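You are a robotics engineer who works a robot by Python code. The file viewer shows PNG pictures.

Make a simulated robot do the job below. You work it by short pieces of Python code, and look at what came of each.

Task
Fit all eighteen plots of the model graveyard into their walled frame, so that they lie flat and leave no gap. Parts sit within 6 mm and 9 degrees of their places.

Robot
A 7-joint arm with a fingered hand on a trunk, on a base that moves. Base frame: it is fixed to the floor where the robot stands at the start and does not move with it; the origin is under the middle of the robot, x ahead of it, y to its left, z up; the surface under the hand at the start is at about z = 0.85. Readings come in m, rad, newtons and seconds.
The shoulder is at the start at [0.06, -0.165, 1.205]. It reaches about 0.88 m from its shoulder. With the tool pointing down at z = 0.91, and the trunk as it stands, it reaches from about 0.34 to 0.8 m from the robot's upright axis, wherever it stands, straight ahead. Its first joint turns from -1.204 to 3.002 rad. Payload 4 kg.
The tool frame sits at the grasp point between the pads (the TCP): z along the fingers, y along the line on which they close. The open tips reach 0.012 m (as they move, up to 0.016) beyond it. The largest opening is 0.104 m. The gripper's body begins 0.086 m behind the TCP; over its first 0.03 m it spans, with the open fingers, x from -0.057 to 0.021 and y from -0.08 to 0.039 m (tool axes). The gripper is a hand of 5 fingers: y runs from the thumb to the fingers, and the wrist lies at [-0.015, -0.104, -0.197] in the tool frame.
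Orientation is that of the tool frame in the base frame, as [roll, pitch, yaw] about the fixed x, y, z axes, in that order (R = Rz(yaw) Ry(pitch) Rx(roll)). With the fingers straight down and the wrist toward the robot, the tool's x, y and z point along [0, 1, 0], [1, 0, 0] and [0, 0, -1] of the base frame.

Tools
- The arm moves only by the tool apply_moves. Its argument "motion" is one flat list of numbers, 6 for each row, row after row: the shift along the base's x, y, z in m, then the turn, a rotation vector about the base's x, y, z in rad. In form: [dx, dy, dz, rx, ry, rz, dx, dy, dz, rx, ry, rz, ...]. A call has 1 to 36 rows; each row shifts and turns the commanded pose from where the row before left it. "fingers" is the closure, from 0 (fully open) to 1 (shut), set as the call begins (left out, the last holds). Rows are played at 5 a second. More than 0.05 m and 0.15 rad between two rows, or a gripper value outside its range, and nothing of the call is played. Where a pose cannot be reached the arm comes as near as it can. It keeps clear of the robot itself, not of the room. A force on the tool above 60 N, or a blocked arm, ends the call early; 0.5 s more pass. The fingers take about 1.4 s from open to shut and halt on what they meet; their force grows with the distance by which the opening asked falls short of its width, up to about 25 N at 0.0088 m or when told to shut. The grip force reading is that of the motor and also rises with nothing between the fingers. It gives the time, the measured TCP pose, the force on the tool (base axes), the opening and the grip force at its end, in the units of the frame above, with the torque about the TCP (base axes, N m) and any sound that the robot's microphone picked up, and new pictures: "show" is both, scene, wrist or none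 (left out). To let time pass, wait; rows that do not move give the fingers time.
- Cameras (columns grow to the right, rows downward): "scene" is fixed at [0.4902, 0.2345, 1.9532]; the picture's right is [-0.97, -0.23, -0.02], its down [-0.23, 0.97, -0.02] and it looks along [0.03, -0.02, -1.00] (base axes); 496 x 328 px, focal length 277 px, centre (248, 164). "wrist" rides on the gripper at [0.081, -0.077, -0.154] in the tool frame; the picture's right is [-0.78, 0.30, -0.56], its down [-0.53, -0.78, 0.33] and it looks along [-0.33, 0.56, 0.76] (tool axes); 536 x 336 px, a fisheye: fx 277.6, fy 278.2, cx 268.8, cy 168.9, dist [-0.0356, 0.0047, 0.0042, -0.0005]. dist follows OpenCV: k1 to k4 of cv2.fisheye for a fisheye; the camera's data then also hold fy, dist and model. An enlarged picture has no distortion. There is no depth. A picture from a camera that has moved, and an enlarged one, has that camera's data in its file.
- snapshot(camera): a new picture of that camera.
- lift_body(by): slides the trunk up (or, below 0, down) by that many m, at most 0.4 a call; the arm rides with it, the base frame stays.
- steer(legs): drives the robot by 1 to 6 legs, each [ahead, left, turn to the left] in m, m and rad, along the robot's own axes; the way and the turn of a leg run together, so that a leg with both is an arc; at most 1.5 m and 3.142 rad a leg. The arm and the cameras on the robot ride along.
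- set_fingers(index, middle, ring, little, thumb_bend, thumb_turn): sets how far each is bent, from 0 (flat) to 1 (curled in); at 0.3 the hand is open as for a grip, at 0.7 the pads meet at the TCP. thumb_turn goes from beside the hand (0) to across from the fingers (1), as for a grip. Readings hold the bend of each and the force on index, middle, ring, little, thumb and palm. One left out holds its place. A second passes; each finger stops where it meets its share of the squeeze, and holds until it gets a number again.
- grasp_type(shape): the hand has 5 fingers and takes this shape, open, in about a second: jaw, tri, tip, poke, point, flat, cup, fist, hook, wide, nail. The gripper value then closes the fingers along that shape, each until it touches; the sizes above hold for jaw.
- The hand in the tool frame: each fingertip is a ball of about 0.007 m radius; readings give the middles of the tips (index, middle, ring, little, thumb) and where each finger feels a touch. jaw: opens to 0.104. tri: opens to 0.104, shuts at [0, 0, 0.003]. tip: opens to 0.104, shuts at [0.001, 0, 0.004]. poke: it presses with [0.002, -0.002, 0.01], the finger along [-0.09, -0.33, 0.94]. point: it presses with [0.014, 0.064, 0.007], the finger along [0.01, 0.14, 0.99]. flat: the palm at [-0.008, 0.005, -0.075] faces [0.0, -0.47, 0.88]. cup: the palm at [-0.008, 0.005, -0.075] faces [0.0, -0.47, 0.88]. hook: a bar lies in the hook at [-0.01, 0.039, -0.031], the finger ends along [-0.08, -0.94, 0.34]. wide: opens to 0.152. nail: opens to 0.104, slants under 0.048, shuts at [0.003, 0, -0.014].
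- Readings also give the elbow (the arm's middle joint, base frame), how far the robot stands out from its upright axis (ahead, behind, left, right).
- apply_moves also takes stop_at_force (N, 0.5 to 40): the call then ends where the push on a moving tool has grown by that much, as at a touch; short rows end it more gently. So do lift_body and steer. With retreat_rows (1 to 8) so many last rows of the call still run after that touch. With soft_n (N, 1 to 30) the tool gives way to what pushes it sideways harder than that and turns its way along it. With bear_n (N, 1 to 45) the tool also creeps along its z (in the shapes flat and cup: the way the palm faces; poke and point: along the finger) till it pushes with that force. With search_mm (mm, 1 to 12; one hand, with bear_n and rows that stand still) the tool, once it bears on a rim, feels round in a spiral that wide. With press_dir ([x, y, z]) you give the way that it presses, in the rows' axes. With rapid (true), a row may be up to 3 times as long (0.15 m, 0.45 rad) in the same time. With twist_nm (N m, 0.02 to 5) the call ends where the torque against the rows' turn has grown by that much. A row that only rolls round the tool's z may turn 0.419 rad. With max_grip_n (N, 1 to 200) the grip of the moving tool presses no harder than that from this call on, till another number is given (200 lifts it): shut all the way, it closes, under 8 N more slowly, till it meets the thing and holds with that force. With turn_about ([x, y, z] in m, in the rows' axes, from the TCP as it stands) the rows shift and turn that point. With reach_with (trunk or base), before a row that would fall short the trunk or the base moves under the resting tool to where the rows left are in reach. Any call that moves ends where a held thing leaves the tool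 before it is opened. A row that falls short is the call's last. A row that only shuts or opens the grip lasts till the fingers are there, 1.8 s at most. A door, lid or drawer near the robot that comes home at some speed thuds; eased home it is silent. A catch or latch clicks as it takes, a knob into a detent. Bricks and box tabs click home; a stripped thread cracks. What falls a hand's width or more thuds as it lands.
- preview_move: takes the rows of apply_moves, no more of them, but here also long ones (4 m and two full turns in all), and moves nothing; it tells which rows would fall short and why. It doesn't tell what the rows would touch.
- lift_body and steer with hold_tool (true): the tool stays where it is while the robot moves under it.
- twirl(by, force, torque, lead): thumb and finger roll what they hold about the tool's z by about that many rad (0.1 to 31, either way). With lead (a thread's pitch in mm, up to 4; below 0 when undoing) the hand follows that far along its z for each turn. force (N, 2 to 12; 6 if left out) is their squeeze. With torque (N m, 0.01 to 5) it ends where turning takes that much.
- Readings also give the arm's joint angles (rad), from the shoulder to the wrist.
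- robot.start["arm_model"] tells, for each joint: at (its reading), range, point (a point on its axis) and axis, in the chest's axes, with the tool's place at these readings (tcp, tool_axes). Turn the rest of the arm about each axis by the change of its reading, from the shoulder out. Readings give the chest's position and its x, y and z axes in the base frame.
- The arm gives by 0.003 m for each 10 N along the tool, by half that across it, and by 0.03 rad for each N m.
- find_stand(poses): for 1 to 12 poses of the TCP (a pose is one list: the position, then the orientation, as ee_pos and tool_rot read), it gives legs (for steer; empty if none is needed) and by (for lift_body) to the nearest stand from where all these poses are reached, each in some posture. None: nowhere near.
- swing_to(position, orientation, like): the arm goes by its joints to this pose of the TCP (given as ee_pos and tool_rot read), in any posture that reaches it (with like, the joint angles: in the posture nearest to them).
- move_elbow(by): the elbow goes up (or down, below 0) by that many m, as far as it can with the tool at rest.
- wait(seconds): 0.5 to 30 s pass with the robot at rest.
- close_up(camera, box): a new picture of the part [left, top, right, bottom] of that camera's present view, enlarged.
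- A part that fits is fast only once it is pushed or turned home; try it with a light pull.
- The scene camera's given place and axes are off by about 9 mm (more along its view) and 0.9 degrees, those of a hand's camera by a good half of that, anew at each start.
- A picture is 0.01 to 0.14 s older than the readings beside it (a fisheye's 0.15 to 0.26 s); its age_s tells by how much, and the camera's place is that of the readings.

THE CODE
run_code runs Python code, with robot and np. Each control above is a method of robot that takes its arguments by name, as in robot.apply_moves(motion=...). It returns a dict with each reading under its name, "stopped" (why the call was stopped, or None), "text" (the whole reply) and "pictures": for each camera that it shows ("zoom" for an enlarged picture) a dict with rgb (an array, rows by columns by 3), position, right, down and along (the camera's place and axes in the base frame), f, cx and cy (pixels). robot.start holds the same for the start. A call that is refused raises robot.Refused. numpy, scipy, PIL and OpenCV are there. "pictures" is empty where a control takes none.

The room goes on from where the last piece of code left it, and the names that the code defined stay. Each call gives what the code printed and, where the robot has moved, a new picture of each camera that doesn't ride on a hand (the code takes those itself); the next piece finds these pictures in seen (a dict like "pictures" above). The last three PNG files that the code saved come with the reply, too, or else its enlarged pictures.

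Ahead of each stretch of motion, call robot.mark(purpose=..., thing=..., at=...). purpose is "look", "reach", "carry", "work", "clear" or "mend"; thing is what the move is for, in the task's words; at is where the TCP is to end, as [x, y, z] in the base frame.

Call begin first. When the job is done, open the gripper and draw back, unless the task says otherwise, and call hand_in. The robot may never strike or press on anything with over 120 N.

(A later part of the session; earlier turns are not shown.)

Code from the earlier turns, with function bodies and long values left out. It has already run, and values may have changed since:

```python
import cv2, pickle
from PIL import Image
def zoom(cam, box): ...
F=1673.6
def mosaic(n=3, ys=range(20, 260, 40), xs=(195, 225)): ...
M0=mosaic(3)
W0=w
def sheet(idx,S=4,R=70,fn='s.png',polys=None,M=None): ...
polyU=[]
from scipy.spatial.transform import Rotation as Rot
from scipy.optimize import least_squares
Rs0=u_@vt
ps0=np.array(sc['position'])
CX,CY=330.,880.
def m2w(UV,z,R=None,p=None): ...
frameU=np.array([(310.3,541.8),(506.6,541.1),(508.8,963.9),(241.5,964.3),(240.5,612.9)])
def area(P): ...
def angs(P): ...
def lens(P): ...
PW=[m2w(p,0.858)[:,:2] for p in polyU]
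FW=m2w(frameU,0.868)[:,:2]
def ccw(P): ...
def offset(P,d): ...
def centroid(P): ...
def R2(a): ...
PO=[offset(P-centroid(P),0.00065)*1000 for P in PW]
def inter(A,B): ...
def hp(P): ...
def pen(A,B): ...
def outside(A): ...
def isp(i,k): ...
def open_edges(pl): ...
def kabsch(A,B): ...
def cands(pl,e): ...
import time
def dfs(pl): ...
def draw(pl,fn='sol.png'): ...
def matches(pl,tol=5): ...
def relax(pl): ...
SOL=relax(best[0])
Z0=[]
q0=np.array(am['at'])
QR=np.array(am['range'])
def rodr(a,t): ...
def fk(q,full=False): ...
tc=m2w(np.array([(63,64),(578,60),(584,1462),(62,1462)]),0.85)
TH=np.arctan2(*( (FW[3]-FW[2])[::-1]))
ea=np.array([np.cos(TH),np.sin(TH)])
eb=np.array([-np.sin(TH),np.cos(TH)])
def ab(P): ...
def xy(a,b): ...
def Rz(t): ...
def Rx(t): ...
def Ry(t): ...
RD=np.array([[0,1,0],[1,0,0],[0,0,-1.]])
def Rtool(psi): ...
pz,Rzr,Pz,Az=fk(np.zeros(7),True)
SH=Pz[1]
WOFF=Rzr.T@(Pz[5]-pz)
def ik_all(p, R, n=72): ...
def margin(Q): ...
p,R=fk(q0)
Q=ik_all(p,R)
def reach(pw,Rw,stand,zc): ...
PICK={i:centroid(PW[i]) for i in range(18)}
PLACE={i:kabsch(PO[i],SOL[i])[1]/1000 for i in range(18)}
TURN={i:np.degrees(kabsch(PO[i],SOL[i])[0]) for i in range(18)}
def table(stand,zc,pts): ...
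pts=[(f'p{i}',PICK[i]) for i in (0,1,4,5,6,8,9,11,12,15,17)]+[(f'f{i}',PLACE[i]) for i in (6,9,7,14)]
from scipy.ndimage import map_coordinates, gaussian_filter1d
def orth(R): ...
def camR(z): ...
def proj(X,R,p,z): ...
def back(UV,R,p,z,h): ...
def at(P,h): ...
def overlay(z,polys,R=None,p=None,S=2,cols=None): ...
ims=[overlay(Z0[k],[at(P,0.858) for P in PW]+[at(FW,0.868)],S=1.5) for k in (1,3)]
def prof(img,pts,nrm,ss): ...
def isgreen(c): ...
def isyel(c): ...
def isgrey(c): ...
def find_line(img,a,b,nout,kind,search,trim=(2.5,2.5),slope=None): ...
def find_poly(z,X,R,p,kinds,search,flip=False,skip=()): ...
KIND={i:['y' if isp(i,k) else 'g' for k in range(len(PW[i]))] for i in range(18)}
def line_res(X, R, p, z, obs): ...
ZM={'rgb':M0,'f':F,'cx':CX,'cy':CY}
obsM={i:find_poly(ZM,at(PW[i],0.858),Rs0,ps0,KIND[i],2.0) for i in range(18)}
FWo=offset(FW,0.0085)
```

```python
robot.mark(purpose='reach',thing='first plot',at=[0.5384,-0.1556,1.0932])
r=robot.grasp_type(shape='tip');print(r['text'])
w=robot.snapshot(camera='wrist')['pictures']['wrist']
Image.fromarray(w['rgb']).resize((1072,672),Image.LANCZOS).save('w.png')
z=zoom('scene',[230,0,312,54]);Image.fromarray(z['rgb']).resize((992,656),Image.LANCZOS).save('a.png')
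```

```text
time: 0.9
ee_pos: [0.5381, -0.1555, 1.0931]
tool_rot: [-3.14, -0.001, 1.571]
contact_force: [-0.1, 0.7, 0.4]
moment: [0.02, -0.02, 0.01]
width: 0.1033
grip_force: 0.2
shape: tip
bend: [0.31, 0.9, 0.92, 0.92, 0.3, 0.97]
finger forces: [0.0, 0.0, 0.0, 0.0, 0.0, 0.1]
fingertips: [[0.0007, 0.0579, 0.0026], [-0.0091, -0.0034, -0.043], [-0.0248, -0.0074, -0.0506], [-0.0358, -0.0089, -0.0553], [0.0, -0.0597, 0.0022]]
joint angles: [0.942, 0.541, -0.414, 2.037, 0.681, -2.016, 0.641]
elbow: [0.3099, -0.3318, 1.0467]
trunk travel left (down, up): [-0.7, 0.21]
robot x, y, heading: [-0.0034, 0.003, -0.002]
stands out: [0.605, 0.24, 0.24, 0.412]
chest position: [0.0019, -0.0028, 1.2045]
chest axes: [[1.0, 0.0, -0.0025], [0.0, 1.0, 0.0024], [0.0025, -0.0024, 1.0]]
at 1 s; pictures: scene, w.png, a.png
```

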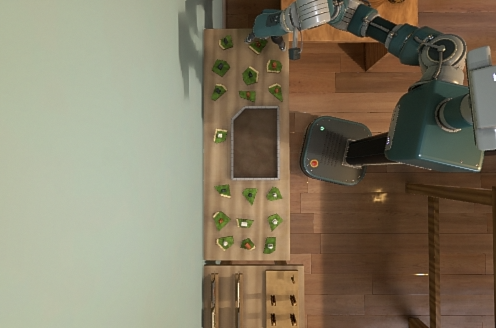

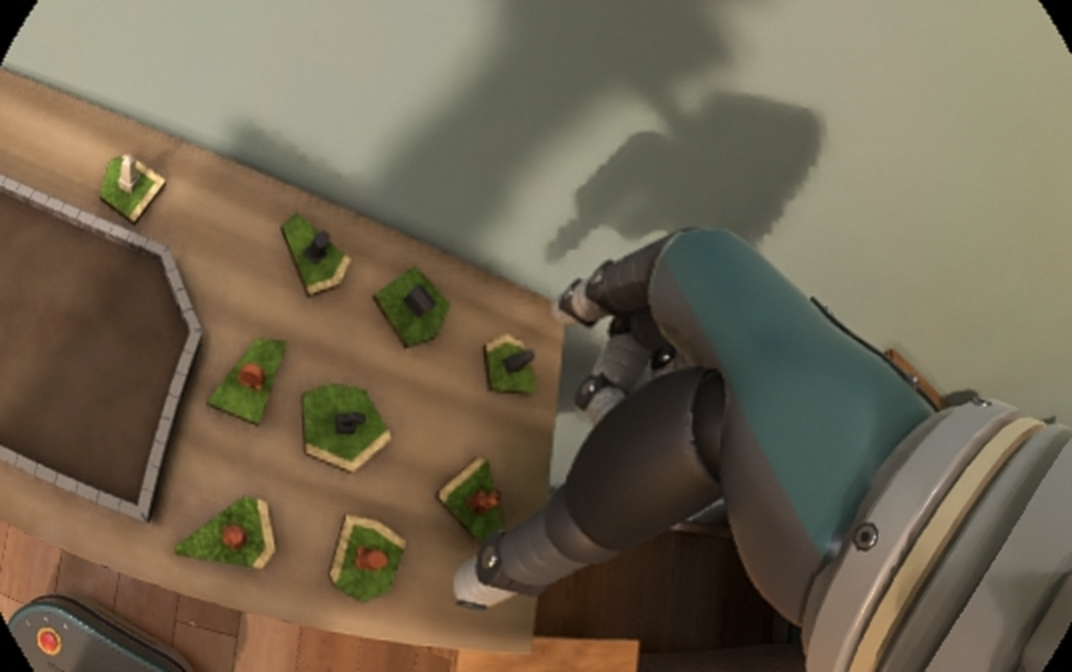

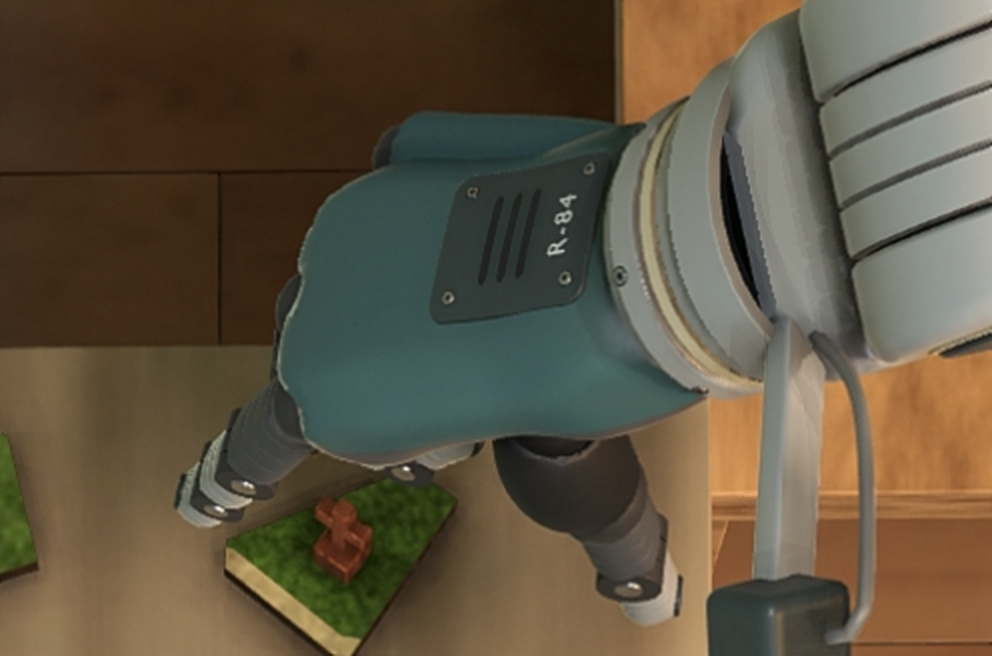

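```python
PSI={0:29,1:54,2:57,3:16,4:20,5:60,6:87,7:80,8:86,9:98,10:40,11:-52,12:60,13:84,14:40,15:50,16:44,17:4}
PSI[12]=44
def reach2(pw,Rw,stand,zc):
    Rb=Rz(stand[2]);p=Rb.T@(pw-np.array([stand[0],stand[1],zc]))
    Q=ik_all(p,Rb.T@Rw,24)
    if not len(Q): return -(np.linalg.norm(p+Rb.T@Rw@WOFF-SH)-0.66)*10-0.01,None
    m=margin(Q); m=np.minimum(m,Q[:,3]-0.45); m=np.minimum(m,Q[:,1]+0.05); m=np.where(Q[:,5]<0.0,m,-1)
    return m.max(),Q[m.argmax()]
poses=[(f'p{i}',np.r_[PICK[i],0.875],Rtool(PSI[i])) for i in range(18)]+[(f'f{i}',np.r_[PLACE[i],0.875],Rtool(PSI[i]+TURN[i])) for i in range(18)]
res=[]
t0=time.time()
for a in (0.08,0.14):
  for b in (0.16,0.2,0.24,0.28):
    for h in (0,15,30):
      for zc in (1.25,1.33):
        st=(*xy(a,b),TH+np.radians(h))
        ms=np.array([reach2(p,R,st,zc)[0] for _,p,R in poses])
        o=np.argsort(ms)[:5]
        res.append((np.minimum(ms,0.2).sum()-7.2,a,b,h,zc,[(poses[k][0],round(float(ms[k]),2)) for k in o]))
res.sort(key=lambda x:-x[0])
for r_ in res[:14]: print(r_)
print(time.time()-t0)
```

```text
(np.float64(-0.4411353128116966), 0.14, 0.16, 30, 1.33, [('f6', 0.04), ('f9', 0.12), ('f1', 0.12), ('f12', 0.15), ('p11', 0.17)])
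(np.float64(-0.6179720923951271), 0.14, 0.16, 15, 1.33, [('f6', -0.01), ('p11', 0.01), ('p17', 0.1), ('f12', 0.13), ('f1', 0.17)])
(np.float64(-0.7142047323932106), 0.14, 0.2, 15, 1.33, [('p0', -0.04), ('f6', 0.01), ('p11', 0.08), ('p2', 0.11), ('f9', 0.16)])
(np.float64(-0.7578336754133597), 0.08, 0.16, 15, 1.25, [('p11', -0.02), ('f6', 0.02), ('f1', 0.08), ('f9', 0.09), ('p17', 0.14)])
(np.float64(-0.8764480098132204), 0.08, 0.16, 15, 1.33, [('p2', -0.11), ('p0', -0.06), ('p11', 0.06), ('f6', 0.09), ('p17', 0.13)])
(np.float64(-0.9078701998898691), 0.08, 0.16, 30, 1.33, [('p0', -0.1), ('p2', -0.05), ('p11', 0.01), ('f6', 0.02), ('f12', 0.2)])
(np.float64(-0.9250810140760706), 0.14, 0.16, 0, 1.33, [('p17', -0.1), ('p15', 0.04), ('f6', 0.05), ('p11', 0.07), ('p16', 0.07)])
(np.float64(-0.9397022894028693), 0.08, 0.16, 30, 1.25, [('f6', -0.03), ('f1', 0.01), ('p11', 0.01), ('f15', 0.09), ('f3', 0.11)])
(np.float64(-0.9414661423936233), 0.14, 0.16, 30, 1.25, [('f6', 0.03), ('f12', 0.03), ('f0', 0.08), ('f4', 0.08), ('f2', 0.11)])
(np.float64(-1.0189592739893465), 0.14, 0.2, 30, 1.33, [('p0', -0.13), ('f6', 0.02), ('p1', 0.06), ('p2', 0.07), ('f9', 0.1)])
(np.float64(-1.0283765324534828), 0.14, 0.2, 15, 1.25, [('f6', -0.06), ('f15', 0.04), ('f3', 0.04), ('f8', 0.08), ('p11', 0.09)])
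(np.float64(-1.0659667341896961), 0.08, 0.16, 0, 1.25, [('p17', -0.11), ('p15', 0.02), ('p0', 0.06), ('p16', 0.07), ('p11', 0.09)])
(np.float64(-1.086806124772802), 0.14, 0.2, 0, 1.33, [('p0', -0.09), ('p2', -0.09), ('p17', 0.01), ('f6', 0.06), ('p11', 0.07)])
(np.float64(-1.1662305721359534), 0.08, 0.2, 0, 1.25, [('p0', -0.18), ('p2', -0.12), ('p17', 0.01), ('p11', 0.13), ('f6', 0.13)])
4.9277520179748535
at 1 s; pictures: none, as the robot has not moved
```

```python
st=(*xy(0.115,0.17),TH+np.radians(20))
print(st,reach2(np.array(r['ee_pos']),RD,st,1.33))
th=st[2];V=np.array([[np.sin(th)/th,-(1-np.cos(th))/th],[(1-np.cos(th))/th,np.sin(th)/th]])
leg=np.linalg.solve(V,st[:2]);print(leg)
robot.mark(purpose='reach',thing='stand in reach of all plots and the frame',at=[0.5381,-0.1555,1.0931])
r=robot.lift_body(by=0.125,hold_tool=True);print(r['stopped'],r['ee_pos'],r['joint angles'],r['elbow'])
if r['stopped'] is None:
    r=robot.steer(legs=[[float(leg[0]),float(leg[1]),float(th)]],hold_tool=True);print(r['text'])
```

```text
(np.float64(0.07325824612156444), np.float64(0.1917243578035725), np.float64(0.5788426764975316)) (np.float64(0.34280340141479826), array([ 1.7175,  0.424 ,  1.7288,  2.1705, -0.9848, -1.6155, -2.0702]))
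[0.1267 0.1651]
None [0.5387, -0.1554, 1.0928] [0.627, 0.602, -0.464, 2.063, 0.527, -1.723, 0.642] [0.2419, -0.3502, 1.1118]
time: 8.8
ee_pos: [0.5379, -0.1553, 1.0928]
tool_rot: [3.139, -0.005, 1.577]
contact_force: [-0.3, -0.1, 0.1]
moment: [0.02, 0.01, -0.01]
width: 0.1039
grip_force: 0.0
shape: tip
bend: [0.3, 0.93, 0.95, 0.96, 0.3, 0.97]
finger forces: [0.0, 0.0, 0.1, 0.0, 0.1, 0.1]
fingertips: [[0.0002, 0.0583, 0.0021], [-0.009, -0.0034, -0.0465], [-0.0247, -0.007, -0.0549], [-0.0368, -0.008, -0.0608], [0.0004, -0.0598, 0.0022]]
joint angles: [-0.658, 0.52, 1.374, 2.199, 1.009, -1.587, 0.035]
elbow: [0.1708, -0.1641, 1.1012]
trunk travel left (down, up): [-0.826, 0.084]
robot x, y, heading: [0.0711, 0.1923, 0.574]
stands out: [0.259, 0.24, 0.24, 0.609]
chest position: [0.0768, 0.1868, 1.3307]
chest axes: [[0.837, 0.5472, 0.0006], [-0.5472, 0.837, 0.0038], [0.0016, -0.0035, 1.0]]
at 9 s; pictures: scene
```

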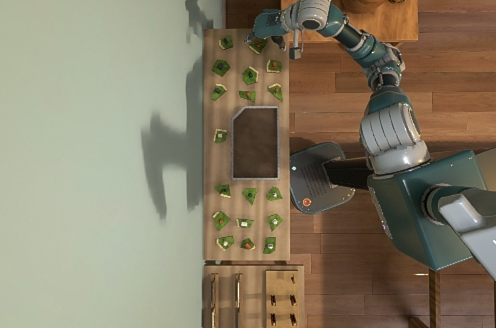

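```python
LAST=r
def curpose(r=None):
    r=LAST if r is None else r
    return np.array(r['ee_pos']),Rot.from_euler('xyz',r['tool_rot']).as_matrix()
def psi_of(R): return (np.degrees(np.arctan2(R[1,1],R[0,1])-TH)+135)%360-135
def pv(wps,show=True):
    p,R=curpose();rows=[]
    for (P,ps) in wps:
        dps=ps-psi_of(R) if not rows else ps-lp
        n=int(abs(dps)//80)+1
        for k in range(n):
            Rn=Rtool(ps-dps*(n-1-k)/n);pn=p+(np.array(P)-p)/(n-k)
            rows+=list(pn-p)+list(Rot.from_matrix(Rn@R.T).as_rotvec());p,R=pn,Rn
        lp=ps
    o=robot.preview_move(motion=[float(x) for x in rows])
    print(len(rows)//6,'rows:',o['text'][:600]);return o
def P3(P,z): return np.r_[P[:2],z]
o=pv([(P3(PICK[6],0.93),87),(P3(PICK[6],0.872),87),(P3(PICK[6],0.93),87),(P3(PLACE[6],0.93),-90),(P3(PLACE[6],0.875),-90)])
print(o.keys())
o=pv([(P3(PICK[6],0.93),177),(P3(PICK[6],0.872),177),(P3(PICK[6],0.93),177),(P3(PLACE[6],0.93),0),(P3(PLACE[6],0.875),0)])
for i in (0,2,9,11,12,15,17):
    print(i,end=' ');pv([(P3(PLACE[8],0.95),0),(P3(PICK[i],0.93),PSI[i]),(P3(PICK[i],0.872),PSI[i]),(P3(PICK[i],0.93),PSI[i]),(P3(PLACE[i],0.93),PSI[i]+TURN[i]),(P3(PLACE[i],0.875),PSI[i]+TURN[i])])
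```

```text
8 rows: would fall short: row 7, 8 (row 7: the arm would meet the robot's body; short by 0.015 m and 0.157 rad; another posture of the arm reaches the last pose; with reach_with the robot looks for a place from which the rows are in reach)
fingertips at the last pose, as now bent (base frame): [[0.552, 0.203, 0.874], [0.53, 0.26, 0.923], [0.513, 0.261, 0.931], [0.501, 0.259, 0.937], [0.525, 0.318, 0.874]]
dict_keys(['stopped', 'text', 'would fall short', 'fingertips at the last pose, as now bent (base frame)', 'pictures'])
9 rows: every row is in reach
fingertips at the last pose, as now bent (base frame): [[0.596, 0.272, 0.874], [0.538, 0.25, 0.923], [0.538, 0.233, 0.931], [0.54, 0.222, 0.937], [0.481, 0.246, 0.874]]
0 6 rows: every row is in reach
fingertips at the last pose, as now bent (base frame): [[0.578, 0.061, 0.874], [0.52, 0.038, 0.923], [0.52, 0.022, 0.931], [0.522, 0.01, 0.937], [0.463, 0.034, 0.874]]
2 6 rows: every row is in reach
fingertips at the last pose, as now bent (base frame): [[0.616, 0.187, 0.874], [0.559, 0.165, 0.923], [0.559, 0.148, 0.931], [0.56, 0.136, 0.937], [0.501, 0.16, 0.874]]
9 8 rows: every row is in reach
fingertips at the last pose, as now bent (base frame): [[0.48, 0.239, 0.874], [0.423, 0.216, 0.923], [0.423, 0.2, 0.931], [0.424, 0.188, 0.937], [0.365, 0.212, 0.874]]
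11 7 rows: every row is in reach
fingertips at the last pose, as now bent (base frame): [[0.459, 0.113, 0.874], [0.482, 0.055, 0.923], [0.498, 0.055, 0.931], [0.51, 0.057, 0.937], [0.486, -0.002, 0.874]]
12 7 rows: every row is in reach
fingertips at the last pose, as now bent (base frame): [[0.588, 0.062, 0.874], [0.566, 0.12, 0.923], [0.55, 0.12, 0.931], [0.538, 0.118, 0.937], [0.562, 0.177, 0.874]]
15 6 rows: every row is in reach
fingertips at the last pose, as now bent (base frame): [[0.478, 0.23, 0.874], [0.451, 0.175, 0.923], [0.461, 0.163, 0.931], [0.471, 0.155, 0.937], [0.411, 0.134, 0.874]]
17 7 rows: every row is in reach
fingertips at the last pose, as now bent (base frame): [[0.532, 0.279, 0.874], [0.554, 0.222, 0.923], [0.571, 0.221, 0.931], [0.583, 0.223, 0.937], [0.559, 0.164, 0.874]]
at 9 s; pictures: scene
```

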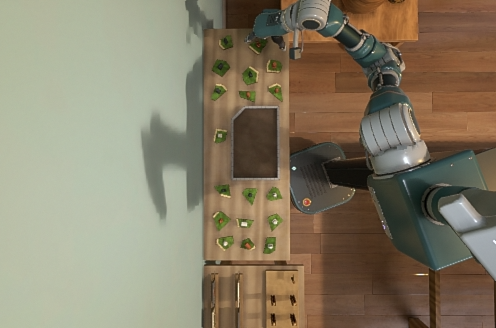

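```python
def RT(psi,lean=0.0): return Rtool(psi)@Ry(np.radians(-lean))   # lean>0: wrist goes toward tool +x
def rows_for(pts,R0,R1,dpsi,rot_span=(0,1),rad=0.025,v=0.04,w=0.135,ease=True):
    pts=[np.array(p,float) for p in pts]
    D=[pts[0]]
    for k in range(1,len(pts)-1):
        a,b,c=pts[k-1],pts[k],pts[k+1]
        la,lc=np.linalg.norm(b-a),np.linalg.norm(c-b)
        ra=min(rad,la*0.5);rc=min(rad*1.6,lc*0.5) if la<lc else min(rad,lc*0.5)
        if la>lc: ra=min(rad*1.6,la*0.5)
        s,e=b+(a-b)/max(la,1e-9)*ra,b+(c-b)/max(lc,1e-9)*rc
        D+=[(1-t)**2*s+2*t*(1-t)*b+t*t*e for t in np.linspace(0,1,12)]
    D.append(pts[-1]);D=np.array(D)
    sl=np.r_[0,np.cumsum(np.linalg.norm(np.diff(D,axis=0),axis=1)+1e-9)]
    ss=np.linspace(0,sl[-1],400);P=np.c_[[np.interp(ss,sl,D[:,k]) for k in range(3)]].T
    s0,s1=rot_span[0],sl[-1]-rot_span[1]
    if s1-s0<1e-4: s0,s1=0,sl[-1]
    u=np.clip((ss-s0)/(s1-s0),0,1);u=0.5*u+0.5*u*u*(3-2*u)
    rest=Rot.from_matrix(R0.T@Rz(-np.radians(dpsi))@R1).as_rotvec()
    ang=np.hypot(np.radians(dpsi),np.linalg.norm(rest))
    c=np.r_[0,np.cumsum(np.maximum(np.linalg.norm(np.diff(P,axis=0),axis=1)/v,np.diff(u)*ang/w)+1e-9)]
    n=int(np.ceil(c[-1]+(1.4 if ease else 0)));n=max(n,1)
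    wt=np.ones(n)
    if ease and n>=3: wt[0]=0.5;wt[-1]=0.35;wt[-2]=0.75
    cc=np.cumsum(wt)/wt.sum()*c[-1]
    rows=[];p,R=P[0],R0
    for x in cc:
        pn=np.array([np.interp(x,c,P[:,k]) for k in range(3)]);un=np.interp(x,c,u)
        Rn=Rz(np.radians(dpsi)*un)@R0@Rot.from_rotvec(rest*un).as_matrix()
        rows.append(np.r_[pn-p,Rot.from_matrix(Rn@R.T).as_rotvec()]);p,R=pn,Rn
    return np.array(rows)
CMD=list(curpose())
LOG=[]
def play(rows,**kw):
    global LAST
    rows=np.array(rows).reshape(-1,6)
    r=robot.apply_moves(motion=[float(x) for x in rows.ravel()],**kw);LAST=r;LOG.append(r)
    if r['stopped'] is None:
        for x in rows: CMD[0]=CMD[0]+x[:3];CMD[1]=Rot.from_rotvec(x[3:]).as_matrix()@CMD[1]
    else: CMD[:]=curpose()
    return r
def brief(r=None):
    r=LAST if r is None else r;p,R=curpose(r)
    print(f"t={r['time']} stop={r['stopped']} p={p} psi={psi_of(R):.1f} err_mm={np.round((p-CMD[0])*1000,1)} err_deg={np.round(np.degrees(Rot.from_matrix(R@CMD[1].T).as_rotvec()),2)} F={r['contact_force']} w={r['width']} ff={r['finger forces']} q={r['joint angles']}")
def plan(via,R1,**kw):
    dpsi=psi_of(R1)-psi_of(CMD[1])
    return rows_for([CMD[0]]+list(via),CMD[1],R1,dpsi,**kw)
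def go(via,R1,kw={},check=True,**k2):
    rows=plan(via,R1,**k2)
    if check:
        o=robot.preview_move(motion=[float(x) for x in rows[:36].ravel()])
        if 'every row is in reach' not in o['text']: raise RuntimeError(o['text'])
    for k in range(0,len(rows),36): r=play(rows[k:k+36],**kw)
    brief();return r
wc0=np.array([0.081,-0.077,-0.154])
def fish(X,R,p):
    c=(np.atleast_2d(X)-p)@R;rr=np.hypot(c[:,0],c[:,1]);t=np.arctan2(rr,c[:,2]);k=W0['dist']
    td=t*(1+k[0]*t**2+k[1]*t**4+k[2]*t**6+k[3]*t**8)
    return np.c_[W0['f']*td*c[:,0]/rr+W0['cx'],W0['fy']*td*c[:,1]/rr+W0['cy']]
SHOTS=[]
def shot(boxes):
    zs=[zoom('wrist',[int(x) for x in b]) for b in boxes]
    s={'zs':zs,'r':LAST,'R':camR(zs[0]),'p':np.array(zs[0]['position'])};SHOTS.append(s);return s
SHOTS.append({'zs':Z0,'r':robot.start,'R':camR(Z0[0]),'p':np.array(Z0[0]['position'])})
print(RT(0,10)@np.array([0,0,-0.2]),RD@np.array([1,0,0]))
robot.mark(purpose='reach',thing='plot 6 (red headstone)',at=[float(x) for x in P3(PICK[6],0.872)])
go([P3(xy(0.535,-0.215),0.99)],RT(80),kw=dict(fingers=0.74))
print(LAST['fingertips'])
w=robot.snapshot(camera='wrist')['pictures']['wrist']
Image.fromarray(w['rgb']).resize((1072,672),Image.LANCZOS).save('w.png')
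```

```text
[-0.0079  0.0338  0.197 ] [0. 1. 0.]
t=12.5 stop=None p=[ 0.5704 -0.0852  0.9901] psi=79.7 err_mm=[0.5 2.3 0.1] err_deg=[ 0.09  0.06 -0.27] F=[-0.2, -0.6, 0.1] w=0.0277 ff=[0.0, 0.0, 0.0, 0.0, 0.0, 0.0] q=[-0.565, 0.84, 0.895, 1.63, 1.62, -1.707, -1.442]
[[-0.0002, 0.0207, 0.0041], [-0.0094, -0.0042, -0.047], [-0.0247, -0.007, -0.0549], [-0.0363, -0.0074, -0.0625], [-0.0005, -0.0219, 0.003]]
at 13 s; pictures: scene, w.png
```

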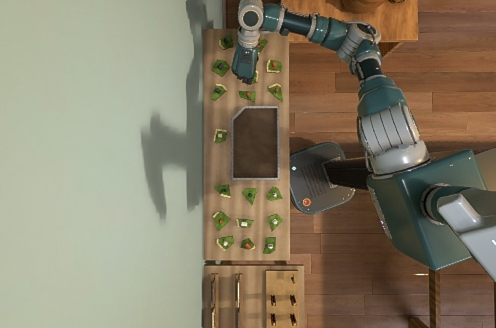

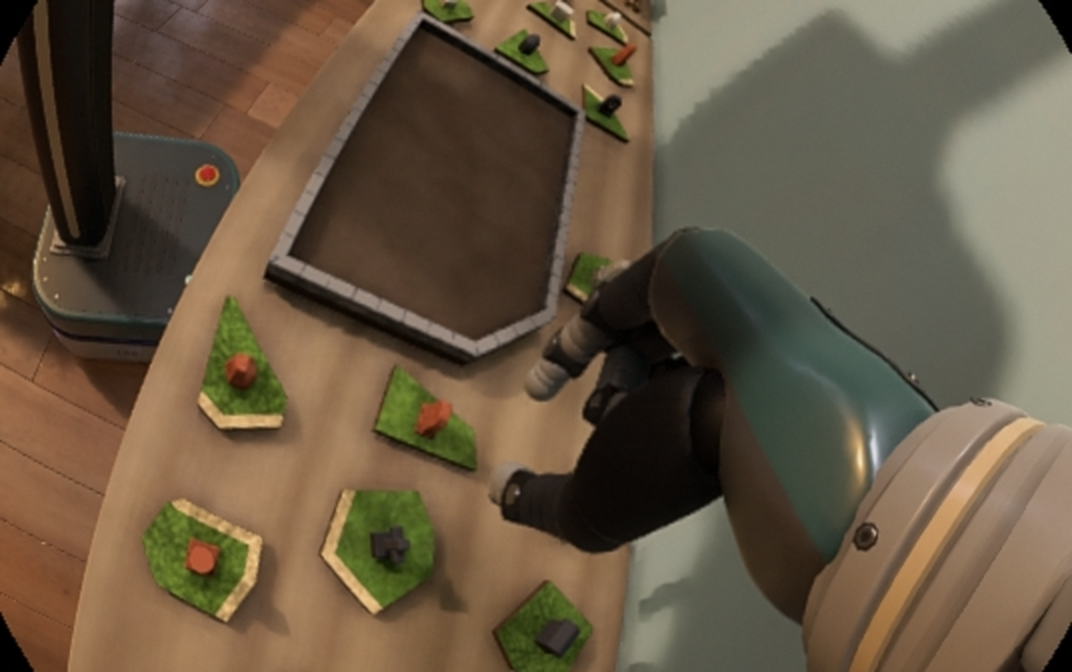

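```python
s=shot([[85,130,245,290],[125,70,285,210],[170,0,310,120],[65,220,225,330],[150,160,290,300],[235,0,335,80],[200,236,320,336]])
print([(z['f'],z['cx'],z['cy']) for z in s['zs']])
ims=[overlay(z,[at(P,0.858) for P in PW]+[at(FW,0.868)],S=1) for z in s['zs'][:6]]
Image.fromarray(np.vstack([np.hstack(ims[:3]),np.hstack(ims[3:])])).save('w.png')
p,R=curpose();print(R.T@(s['p']-p),R.T@s['R'])
p,R=curpose(robot.start);print(R.T@(SHOTS[0]['p']-p),R.T@SHOTS[0]['R'])
```

```text
[(679.6, 594.5, 129.9), (798.9, 486.8, 368.7), (873.1, 383.6, 673.1), (558.5, 625.9, -31.6), (905.9, 459.2, 30.9), (1253.9, 178.5, 931.0), (1045.9, 309.0, -235.6)]
[ 0.0816 -0.0776 -0.1554] [[-0.775  -0.5365 -0.334 ]
 [ 0.2982 -0.7764  0.5552]
 [-0.5572  0.3307  0.7617]]
[ 0.083  -0.0761 -0.1542] [[-0.7751 -0.5361 -0.3344]
 [ 0.2957 -0.7754  0.558 ]
 [-0.5584  0.3336  0.7595]]
at 13 s; pictures: w.png
```

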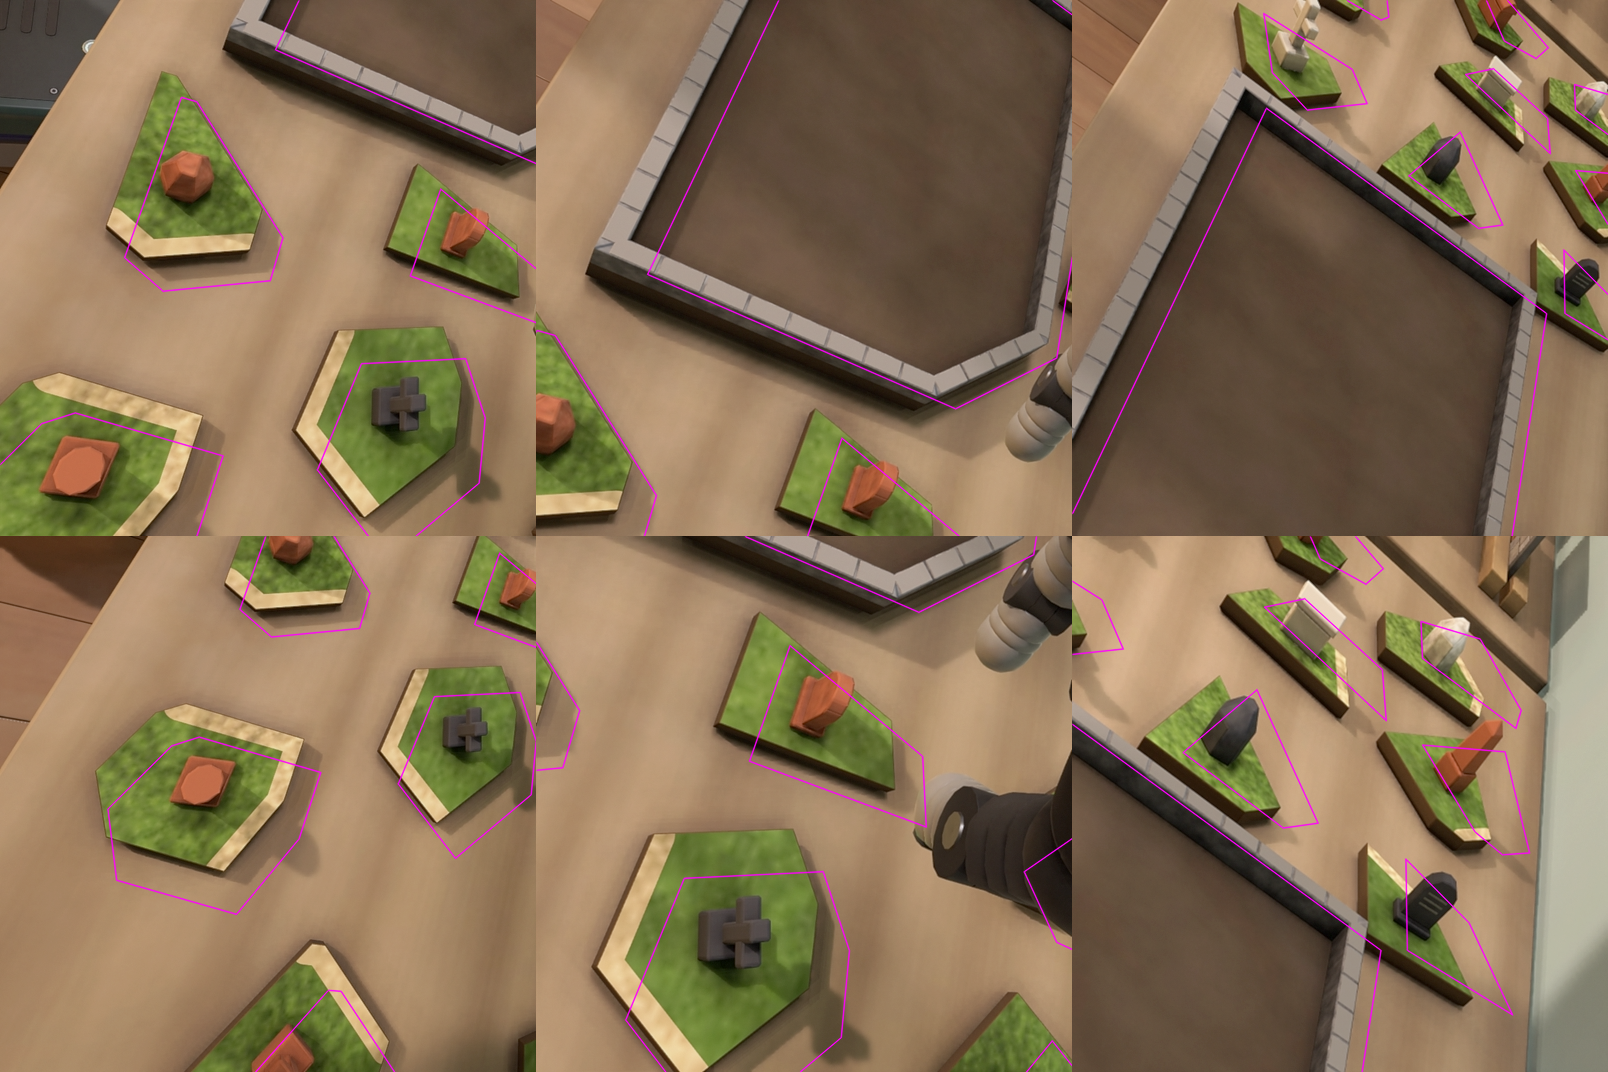

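```python
# map state
SHAPE={i:PW[i]-centroid(PW[i]) for i in range(18)}
POSE={i:np.r_[centroid(PW[i]),0.0] for i in range(18)}     # x,y,theta while on the table
G={'hp':0.858,'hw':0.868,'FI':FW.copy(),'FO':FWo.copy()}
def poly(i,pose=None,h=None):
    pose=POSE[i] if pose is None else pose
    return at(SHAPE[i]@R2(pose[2]).T+pose[:2],G['hp'] if h is None else h)
def world_polys(ids=range(18)):
    d={i:poly(i) for i in ids};d['FI']=at(G['FI'],G['hw']);d['FO']=at(G['FO'],G['hw']);return d
def kinds(k): return 'wwwww' if isinstance(k,str) else KIND[k]
def observe(s,R,p,polys,search):
    ob=[]
    for n,z in enumerate(s['zs']):
        for k,X in polys.items():
            if np.linalg.norm(X.mean(0)-p)>0.75 and not isinstance(k,str) and z['f']<1100: continue
            o=find_poly(z,X,R,p,kinds(k),search,flip=(k=='FI'))
            if o: ob.append((n,k,o))
    return ob
def fitcam(s,R,p,polys,ob,Rp=None,pp=None,sp=0.01,sr=0.03):
    Rp=R if Rp is None else Rp;pp=p if pp is None else pp
    def res(x):
        R_=Rot.from_rotvec(x[:3]).as_matrix()@Rp;p_=pp+x[3:]
        return np.concatenate([line_res(polys[k],R_,p_,s['zs'][n],o) for n,k,o in ob]+[x[:3]/sr,x[3:]/sp])
    x0=np.r_[Rot.from_matrix(R@Rp.T).as_rotvec(),p-pp]
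    o=least_squares(res,x0,loss='soft_l1',f_scale=2.0,x_scale=[1e-3]*6)
    o=least_squares(res,o.x,loss='cauchy',f_scale=3.0,x_scale=[1e-3]*6)
    return Rot.from_rotvec(o.x[:3]).as_matrix()@Rp,pp+o.x[3:],o.fun[:-6]
def coarse(s,R,p,polys):
    res=0.001;x0,y0=0.25,-0.4;W,H=600,1100
    gx,gy=np.meshgrid(x0+res*np.arange(W),y0+res*np.arange(H));X=np.c_[gx.ravel(),gy.ravel(),np.full(W*H,G['hp'])]
    acc=np.zeros((H,W),np.float32)
    for z in s['zs']:
        q=proj(X,R,p,z).astype(np.float32);q[((X-p)@R)[:,2]<0.03]=-10
        m=isgreen(z['rgb'].astype(float)).astype(np.float32)
        acc=np.maximum(acc,cv2.remap(m,q[:,0].reshape(H,W),q[:,1].reshape(H,W),cv2.INTER_LINEAR))
    mp=np.zeros((H,W),np.float32)
    for k,P in polys.items():
        if not isinstance(k,str): cv2.fillPoly(mp,[np.round((P[:,:2]-[x0,y0])/res).astype(np.int32)],1)
    c=cv2.matchTemplate(cv2.copyMakeBorder(mp,25,25,25,25,0),acc,cv2.TM_CCORR)
    k=np.unravel_index(c.argmax(),c.shape);return p+np.array([k[1]-25,k[0]-25,0])*res
WP=world_polys()
for s in SHOTS:
    R=s['R'];p=coarse(s,R,s['p'],WP);print('coarse',p-s['p'])
    for se in (12,6,3,2):
        ob=observe(s,R,p,WP,se);R,p,rs=fitcam(s,R,p,WP,ob)
        print(se,len(rs),np.median(np.abs(rs)),p-s['p'],np.degrees(Rot.from_matrix(R@s['R'].T).as_rotvec()))
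    s['Re'],s['pe'],s['ob'],s['state']=R,p,ob,{i:0 for i in range(18)}
s=SHOTS[1]
ims=[overlay(z,WP.values(),s['Re'],s['pe'],S=1) for z in s['zs'][:6]]
Image.fromarray(np.vstack([np.hstack(ims[:3]),np.hstack(ims[3:])])).save('w.png')
```

```text
coarse [ 0.01  -0.005  0.   ]
12 212 1.695134983910369 [-0.001   0.0026  0.0067] [-0.7619 -0.8934 -0.5492]
6 212 1.4951360579098982 [-0.0007  0.0027  0.007 ] [-0.7657 -0.8506 -0.5615]
3 216 1.4783367213539762 [-0.0008  0.0027  0.007 ] [-0.7608 -0.8506 -0.5612]
2 206 1.295609693162063 [-0.0005  0.0028  0.0072] [-0.7683 -0.8134 -0.5743]
coarse [0.014 0.01  0.   ]
12 126 1.2816886546033852 [ 0.01   -0.0094  0.008 ] [ 0.3489 -0.4502 -0.3599]
6 254 1.576054839241097 [ 0.0102 -0.0105  0.0087] [ 0.3357 -0.4128 -0.3705]
3 248 1.5809085285310878 [ 0.0102 -0.0104  0.0087] [ 0.3356 -0.414  -0.3709]
2 236 1.4136354447441462 [ 0.0101 -0.0104  0.0088] [ 0.3331 -0.4273 -0.3705]
at 13 s; pictures: w.png
```

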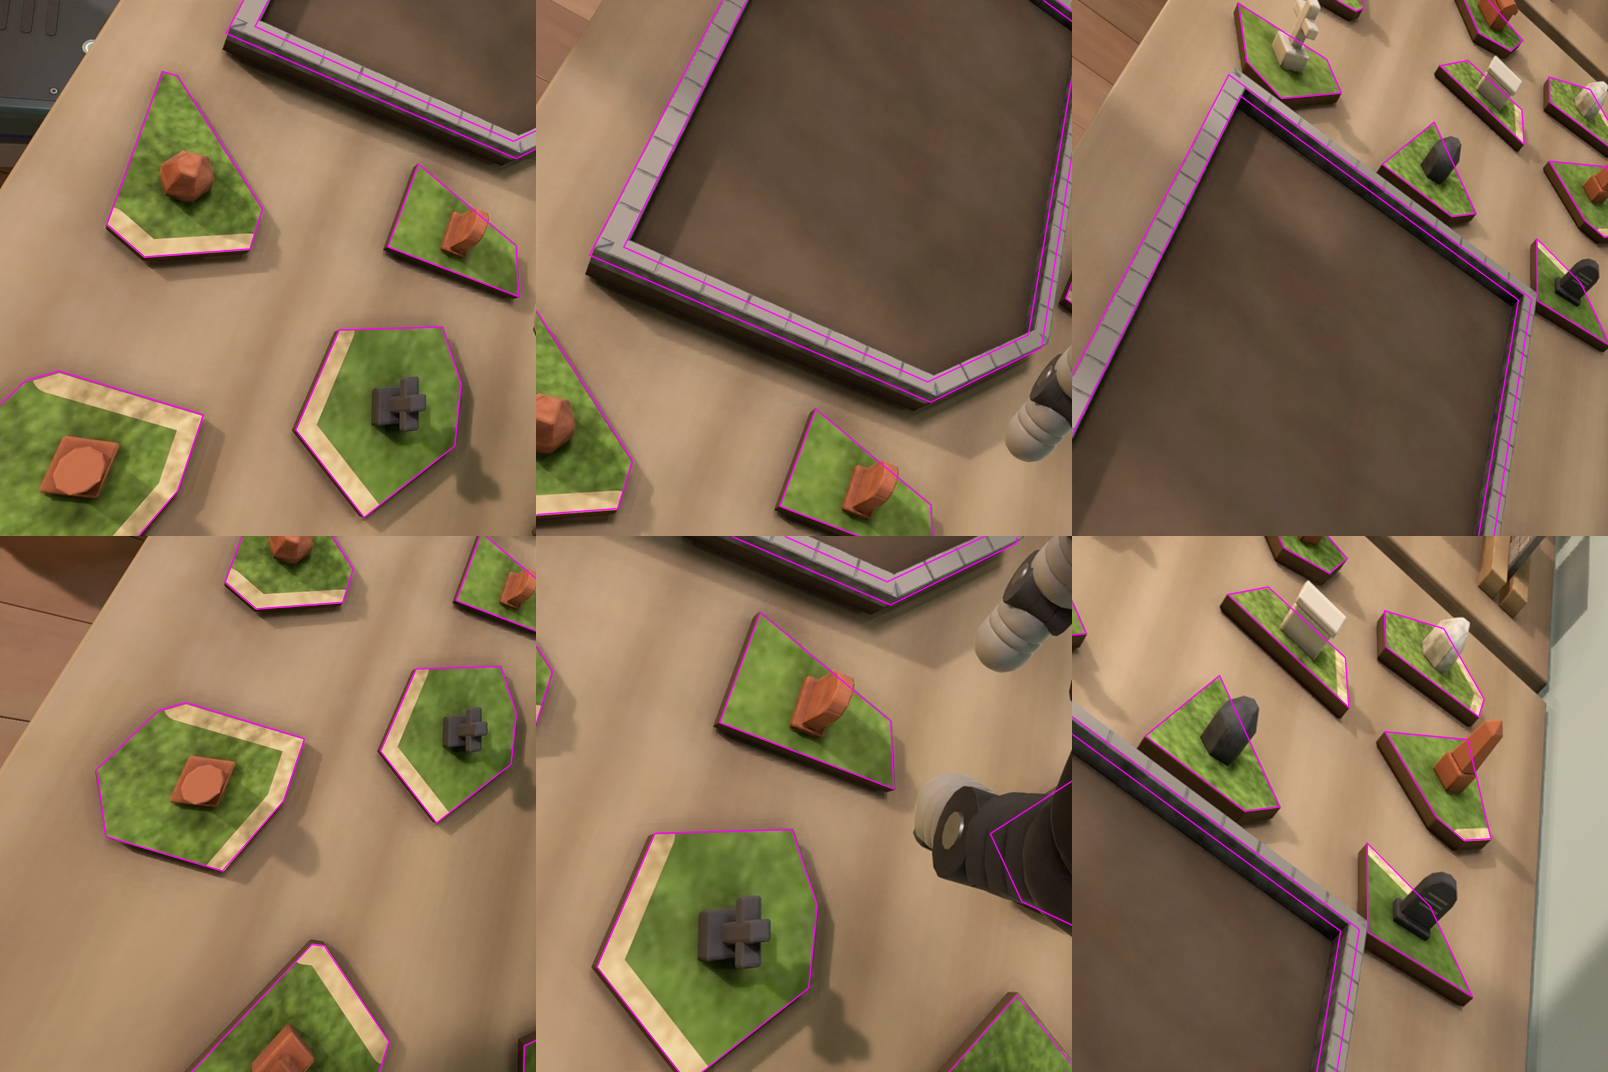

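```python
from scipy.sparse import lil_matrix
G['hw']=0.872;G['FI']=m2w(frameU,0.872)[:,:2];G['FO']=offset(G['FI'],0.0085)
WP=world_polys()
for s in SHOTS:
    s['ob']=observe(s,s['Re'],s['pe'],WP,4)
V0={i:PW[i].copy() for i in range(18)}
CAL={'sr':np.zeros(3),'sp':np.zeros(3),'wr':np.zeros(3),'wp':np.zeros(3)}
obsM['FI']=find_poly(ZM,WP['FI'],Rs0,ps0,'wwwww',3,flip=True);obsM['FO']=find_poly(ZM,WP['FO'],Rs0,ps0,'wwwww',3)
def rv(x): return Rot.from_rotvec(x).as_matrix()
def scene_cam(): return rv(CAL['sr'])@Rs0,ps0+CAL['sp']
def wcam(s): return s['R']@rv(CAL['wr']),s['p']+s['R']@CAL['wp']
EXTRA=[]
def BA(shots,sp=0.0007,sr=0.002,nfev=12):
    keys=list(range(18))+['FI','FO'];off={};x0=[CAL['sr'],CAL['sp'],CAL['wr'],CAL['wp'],[G['hp'],G['hw']]];n=14
    for k in keys:
        P=G[k] if isinstance(k,str) else V0[k];off[k]=(n,n+P.size);n+=P.size;x0.append(P.ravel())
    so=n
    for s in shots: x0.append(s.get('d',np.zeros(6)))
    x0=np.concatenate(x0)
    def blocks(x,want=False):
        out=[];dep=[]
        X={k:at(x[off[k][0]:off[k][1]].reshape(-1,2),x[13] if isinstance(k,str) else x[12]) for k in keys}
        Rs,ps=rv(x[0:3])@Rs0,ps0+x[3:6]
        out.append(np.r_[x[0:3]/0.01,x[3:6]/np.array([0.006,0.006,0.012]),x[6:9]/0.006,x[9:12]/0.0035,(x[12]-0.858)/0.01]);dep.append(list(range(14)))
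        for k in keys:
            r_=line_res(X[k],Rs,ps,ZM,obsM[k])*0.55
            if not isinstance(k,str): r_=np.r_[r_,(proj(X[k],Rs,ps,ZM)-polyU[k]).ravel()/1.0]
            out.append(r_)
            if want: dep.append([0,1,2,3,4,5,12,13]+list(range(*off[k])))
        Rm=rv(x[6:9])
        for m,s in enumerate(shots):
            d=x[so+6*m:so+6*m+6];R=rv(d[:3])@s['R']@Rm;p=s['p']+s['R']@x[9:12]+d[3:]
            out.append(np.r_[d[:3]/sr,d[3:]/sp]);ds=list(range(so+6*m,so+6*m+6))
            if want: dep.append(ds)
            for nz,k,o in s['ob']:
                if isinstance(k,str) or s['state'].get(k)==0:
                    out.append(line_res(X[k],R,p,s['zs'][nz],o)*0.7)
                    if want: dep.append(list(range(6,14))+ds+list(range(*off[k])))
        for f_ in EXTRA:
            out.append(f_(x));dep.append(list(range(14)))
        return (out,dep) if want else np.concatenate(out)
    out,dep=blocks(x0,True);S=lil_matrix((sum(map(len,out)),len(x0)),dtype=int);a=0
    for o_,d_ in zip(out,dep):
        S[a:a+len(o_),d_]=1;a+=len(o_)
    from scipy.optimize._numdiff import approx_derivative,group_columns
    S=S.tocsr();gr=group_columns(S);x=x0
    for it in range(nfev):
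        f=blocks(x);J=approx_derivative(blocks,x,method='2-point',abs_step=1e-7,f0=f,sparsity=(S,gr)).toarray()
        w=1/np.sqrt(1+(f/2.5)**2) if it>1 else 1/(1+(f/2.5)**2)**0.25
        w[:13]=1
        Jw=J*w[:,None];H=Jw.T@Jw+np.eye(len(x))*1e2;dx=-np.linalg.solve(H,Jw.T@(f*w));x=x+dx
        if it>2 and np.abs(dx).max()<2e-5: break
    sd=np.sqrt(np.diag(np.linalg.inv(H)))
    CAL.update(sr=x[0:3],sp=x[3:6],wr=x[6:9],wp=x[9:12]);G['hp'],G['hw']=x[12],x[13]
    for k in keys:
        P=x[off[k][0]:off[k][1]].reshape(-1,2)
        if isinstance(k,str): G[k]=P
        else:
            V0[k]=P;c=centroid(P);SHAPE[k]=P-c
            if STATE[k]==0: POSE[k]=np.r_[c,0.]
    for m,s in enumerate(shots):
        d=s['d']=x[so+6*m:so+6*m+6];R,p=wcam(s);s['Re'],s['pe']=rv(d[:3])@R,p+d[3:]
    print('it',it,'med',np.median(np.abs(f)),'rms',np.sqrt(np.mean(np.minimum(f**2,25))));print('x ',x[:14]*1000);print('sd',sd[:14]*1000)
    print(np.round(x[so:].reshape(-1,6)*1000,2))
STATE={i:0 for i in range(18)}
t0=time.time();BA(SHOTS);print(time.time()-t0)
WP=world_polys()
for s in SHOTS: s['ob']=observe(s,s['Re'],s['pe'],WP,2.5)
BA(SHOTS)
print(lens(G['FI']),angs(G['FI']),lens(G['FO']),G['hw']-G['hp'])
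```

```text
it 5 med 0.3745743782235349 rms 0.6881284576957704
x  [  2.5016  13.1814   5.0466   1.8887  -3.2558 -11.9324   1.2178   7.4887   0.1141  -1.9313   5.0531  -5.7826 852.8793 867.9378]
sd [1.2825 1.363  4.913  2.2259 2.6577 6.0564 2.9747 2.1256 3.7998 1.9095 1.3209 2.474  4.0855 4.0196]
[[ 0.76  0.08 -0.79 -0.18  0.17  0.18]
 [ 0.72 -1.41  0.57  0.15 -0.13 -0.12]]
3.0017216205596924
it 4 med 0.37346741614578755 rms 0.6833358186674875
x  [  2.4179  13.2549   5.0672   1.9386  -3.2448 -12.0511   1.2143   7.5191   0.0856  -1.9442   5.0656  -5.8031 852.9274 867.9774]
sd [1.2792 1.3601 4.9131 2.2236 2.656  6.0552 2.9741 2.124  3.7993 1.9095 1.3208 2.474  4.0853 4.0194]
[[ 0.7   0.08 -0.82 -0.18  0.17  0.19]
 [ 0.72 -1.35  0.6   0.15 -0.13 -0.12]]
[0.126  0.2714 0.1713 0.2257 0.0641] [134.9061  90.0696  89.8015  90.1773 135.0454] [0.1377 0.2889 0.1875 0.2387 0.071 ] 0.015049947162877886
at 13 s; pictures: none, as the robot has not moved
```

```python
def box_at(X,half,s=None):
    s=SHOTS[-1] if s is None else s;R,p=wcam(s);u,v=fish(X,R,p)[0]
    u=np.clip(u,half,536-half);v=np.clip(v,half,336-half);return [u-half,v-half,u+half,v+half]
def ticks(im,z,R,p,c,S=1,h0=None,hs=range(-10,40,5)):
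    h0=G['hp'] if h0 is None else h0
    q=(proj(np.array([[c[0],c[1],h0+h/1000] for h in hs]),R,p,z)+0.5)*S-0.5
    for h,x in zip(hs,q):
        cv2.circle(im,tuple(np.round(x).astype(int)),2,(0,255,255),-1)
        if h%10==0: cv2.putText(im,str(h),tuple(np.round(x+[5,4]).astype(int)),0,0.4,(0,255,255),1)
    return im
s=SHOTS[1];ims=[]
for i in (9,10,11,12,13,6):
    z=zoom('wrist',[int(x) for x in box_at(np.r_[POSE[i][:2],G['hp']+0.01],22)])
    im=overlay(z,[poly(i),poly(i,h=G['hp']-0.008)],s['Re'],s['pe'],S=1);ims.append(ticks(im,z,s['Re'],s['pe'],POSE[i]));print(z['f'])
Image.fromarray(np.vstack([np.hstack(ims[:3]),np.hstack(ims[3:])])).save('w.png')
Rs,ps=scene_cam();ims=[]
for i in range(18):
    u,v=proj(np.r_[POSE[i][:2],G['hp']],Rs,ps,ZM)[0];S=5;Rr=27
    A=np.array([[S,0,-(u-Rr)*S],[0,S,-(v-Rr)*S]],float)
    c=cv2.warpAffine(M0.astype(np.float32),A,(2*Rr*S,2*Rr*S),flags=cv2.INTER_CUBIC).clip(0,255);c=(255*(c/255)**0.7).astype(np.uint8).copy()
    zz={'f':F*S,'cx':(CX-u+Rr)*S,'cy':(CY-v+Rr)*S};ticks(c,zz,Rs,ps,POSE[i],hs=(0,10,20,30));cv2.putText(c,str(i),(5,20),0,0.6,(255,255,255),2);ims.append(c)
Image.fromarray(np.vstack([np.hstack(ims[k:k+6]) for k in (0,6,12)])).save('a.png')
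```

```text
1999.5
1999.5
1999.5
1999.5
1999.5
1999.5
at 13 s; pictures: w.png, a.png
```

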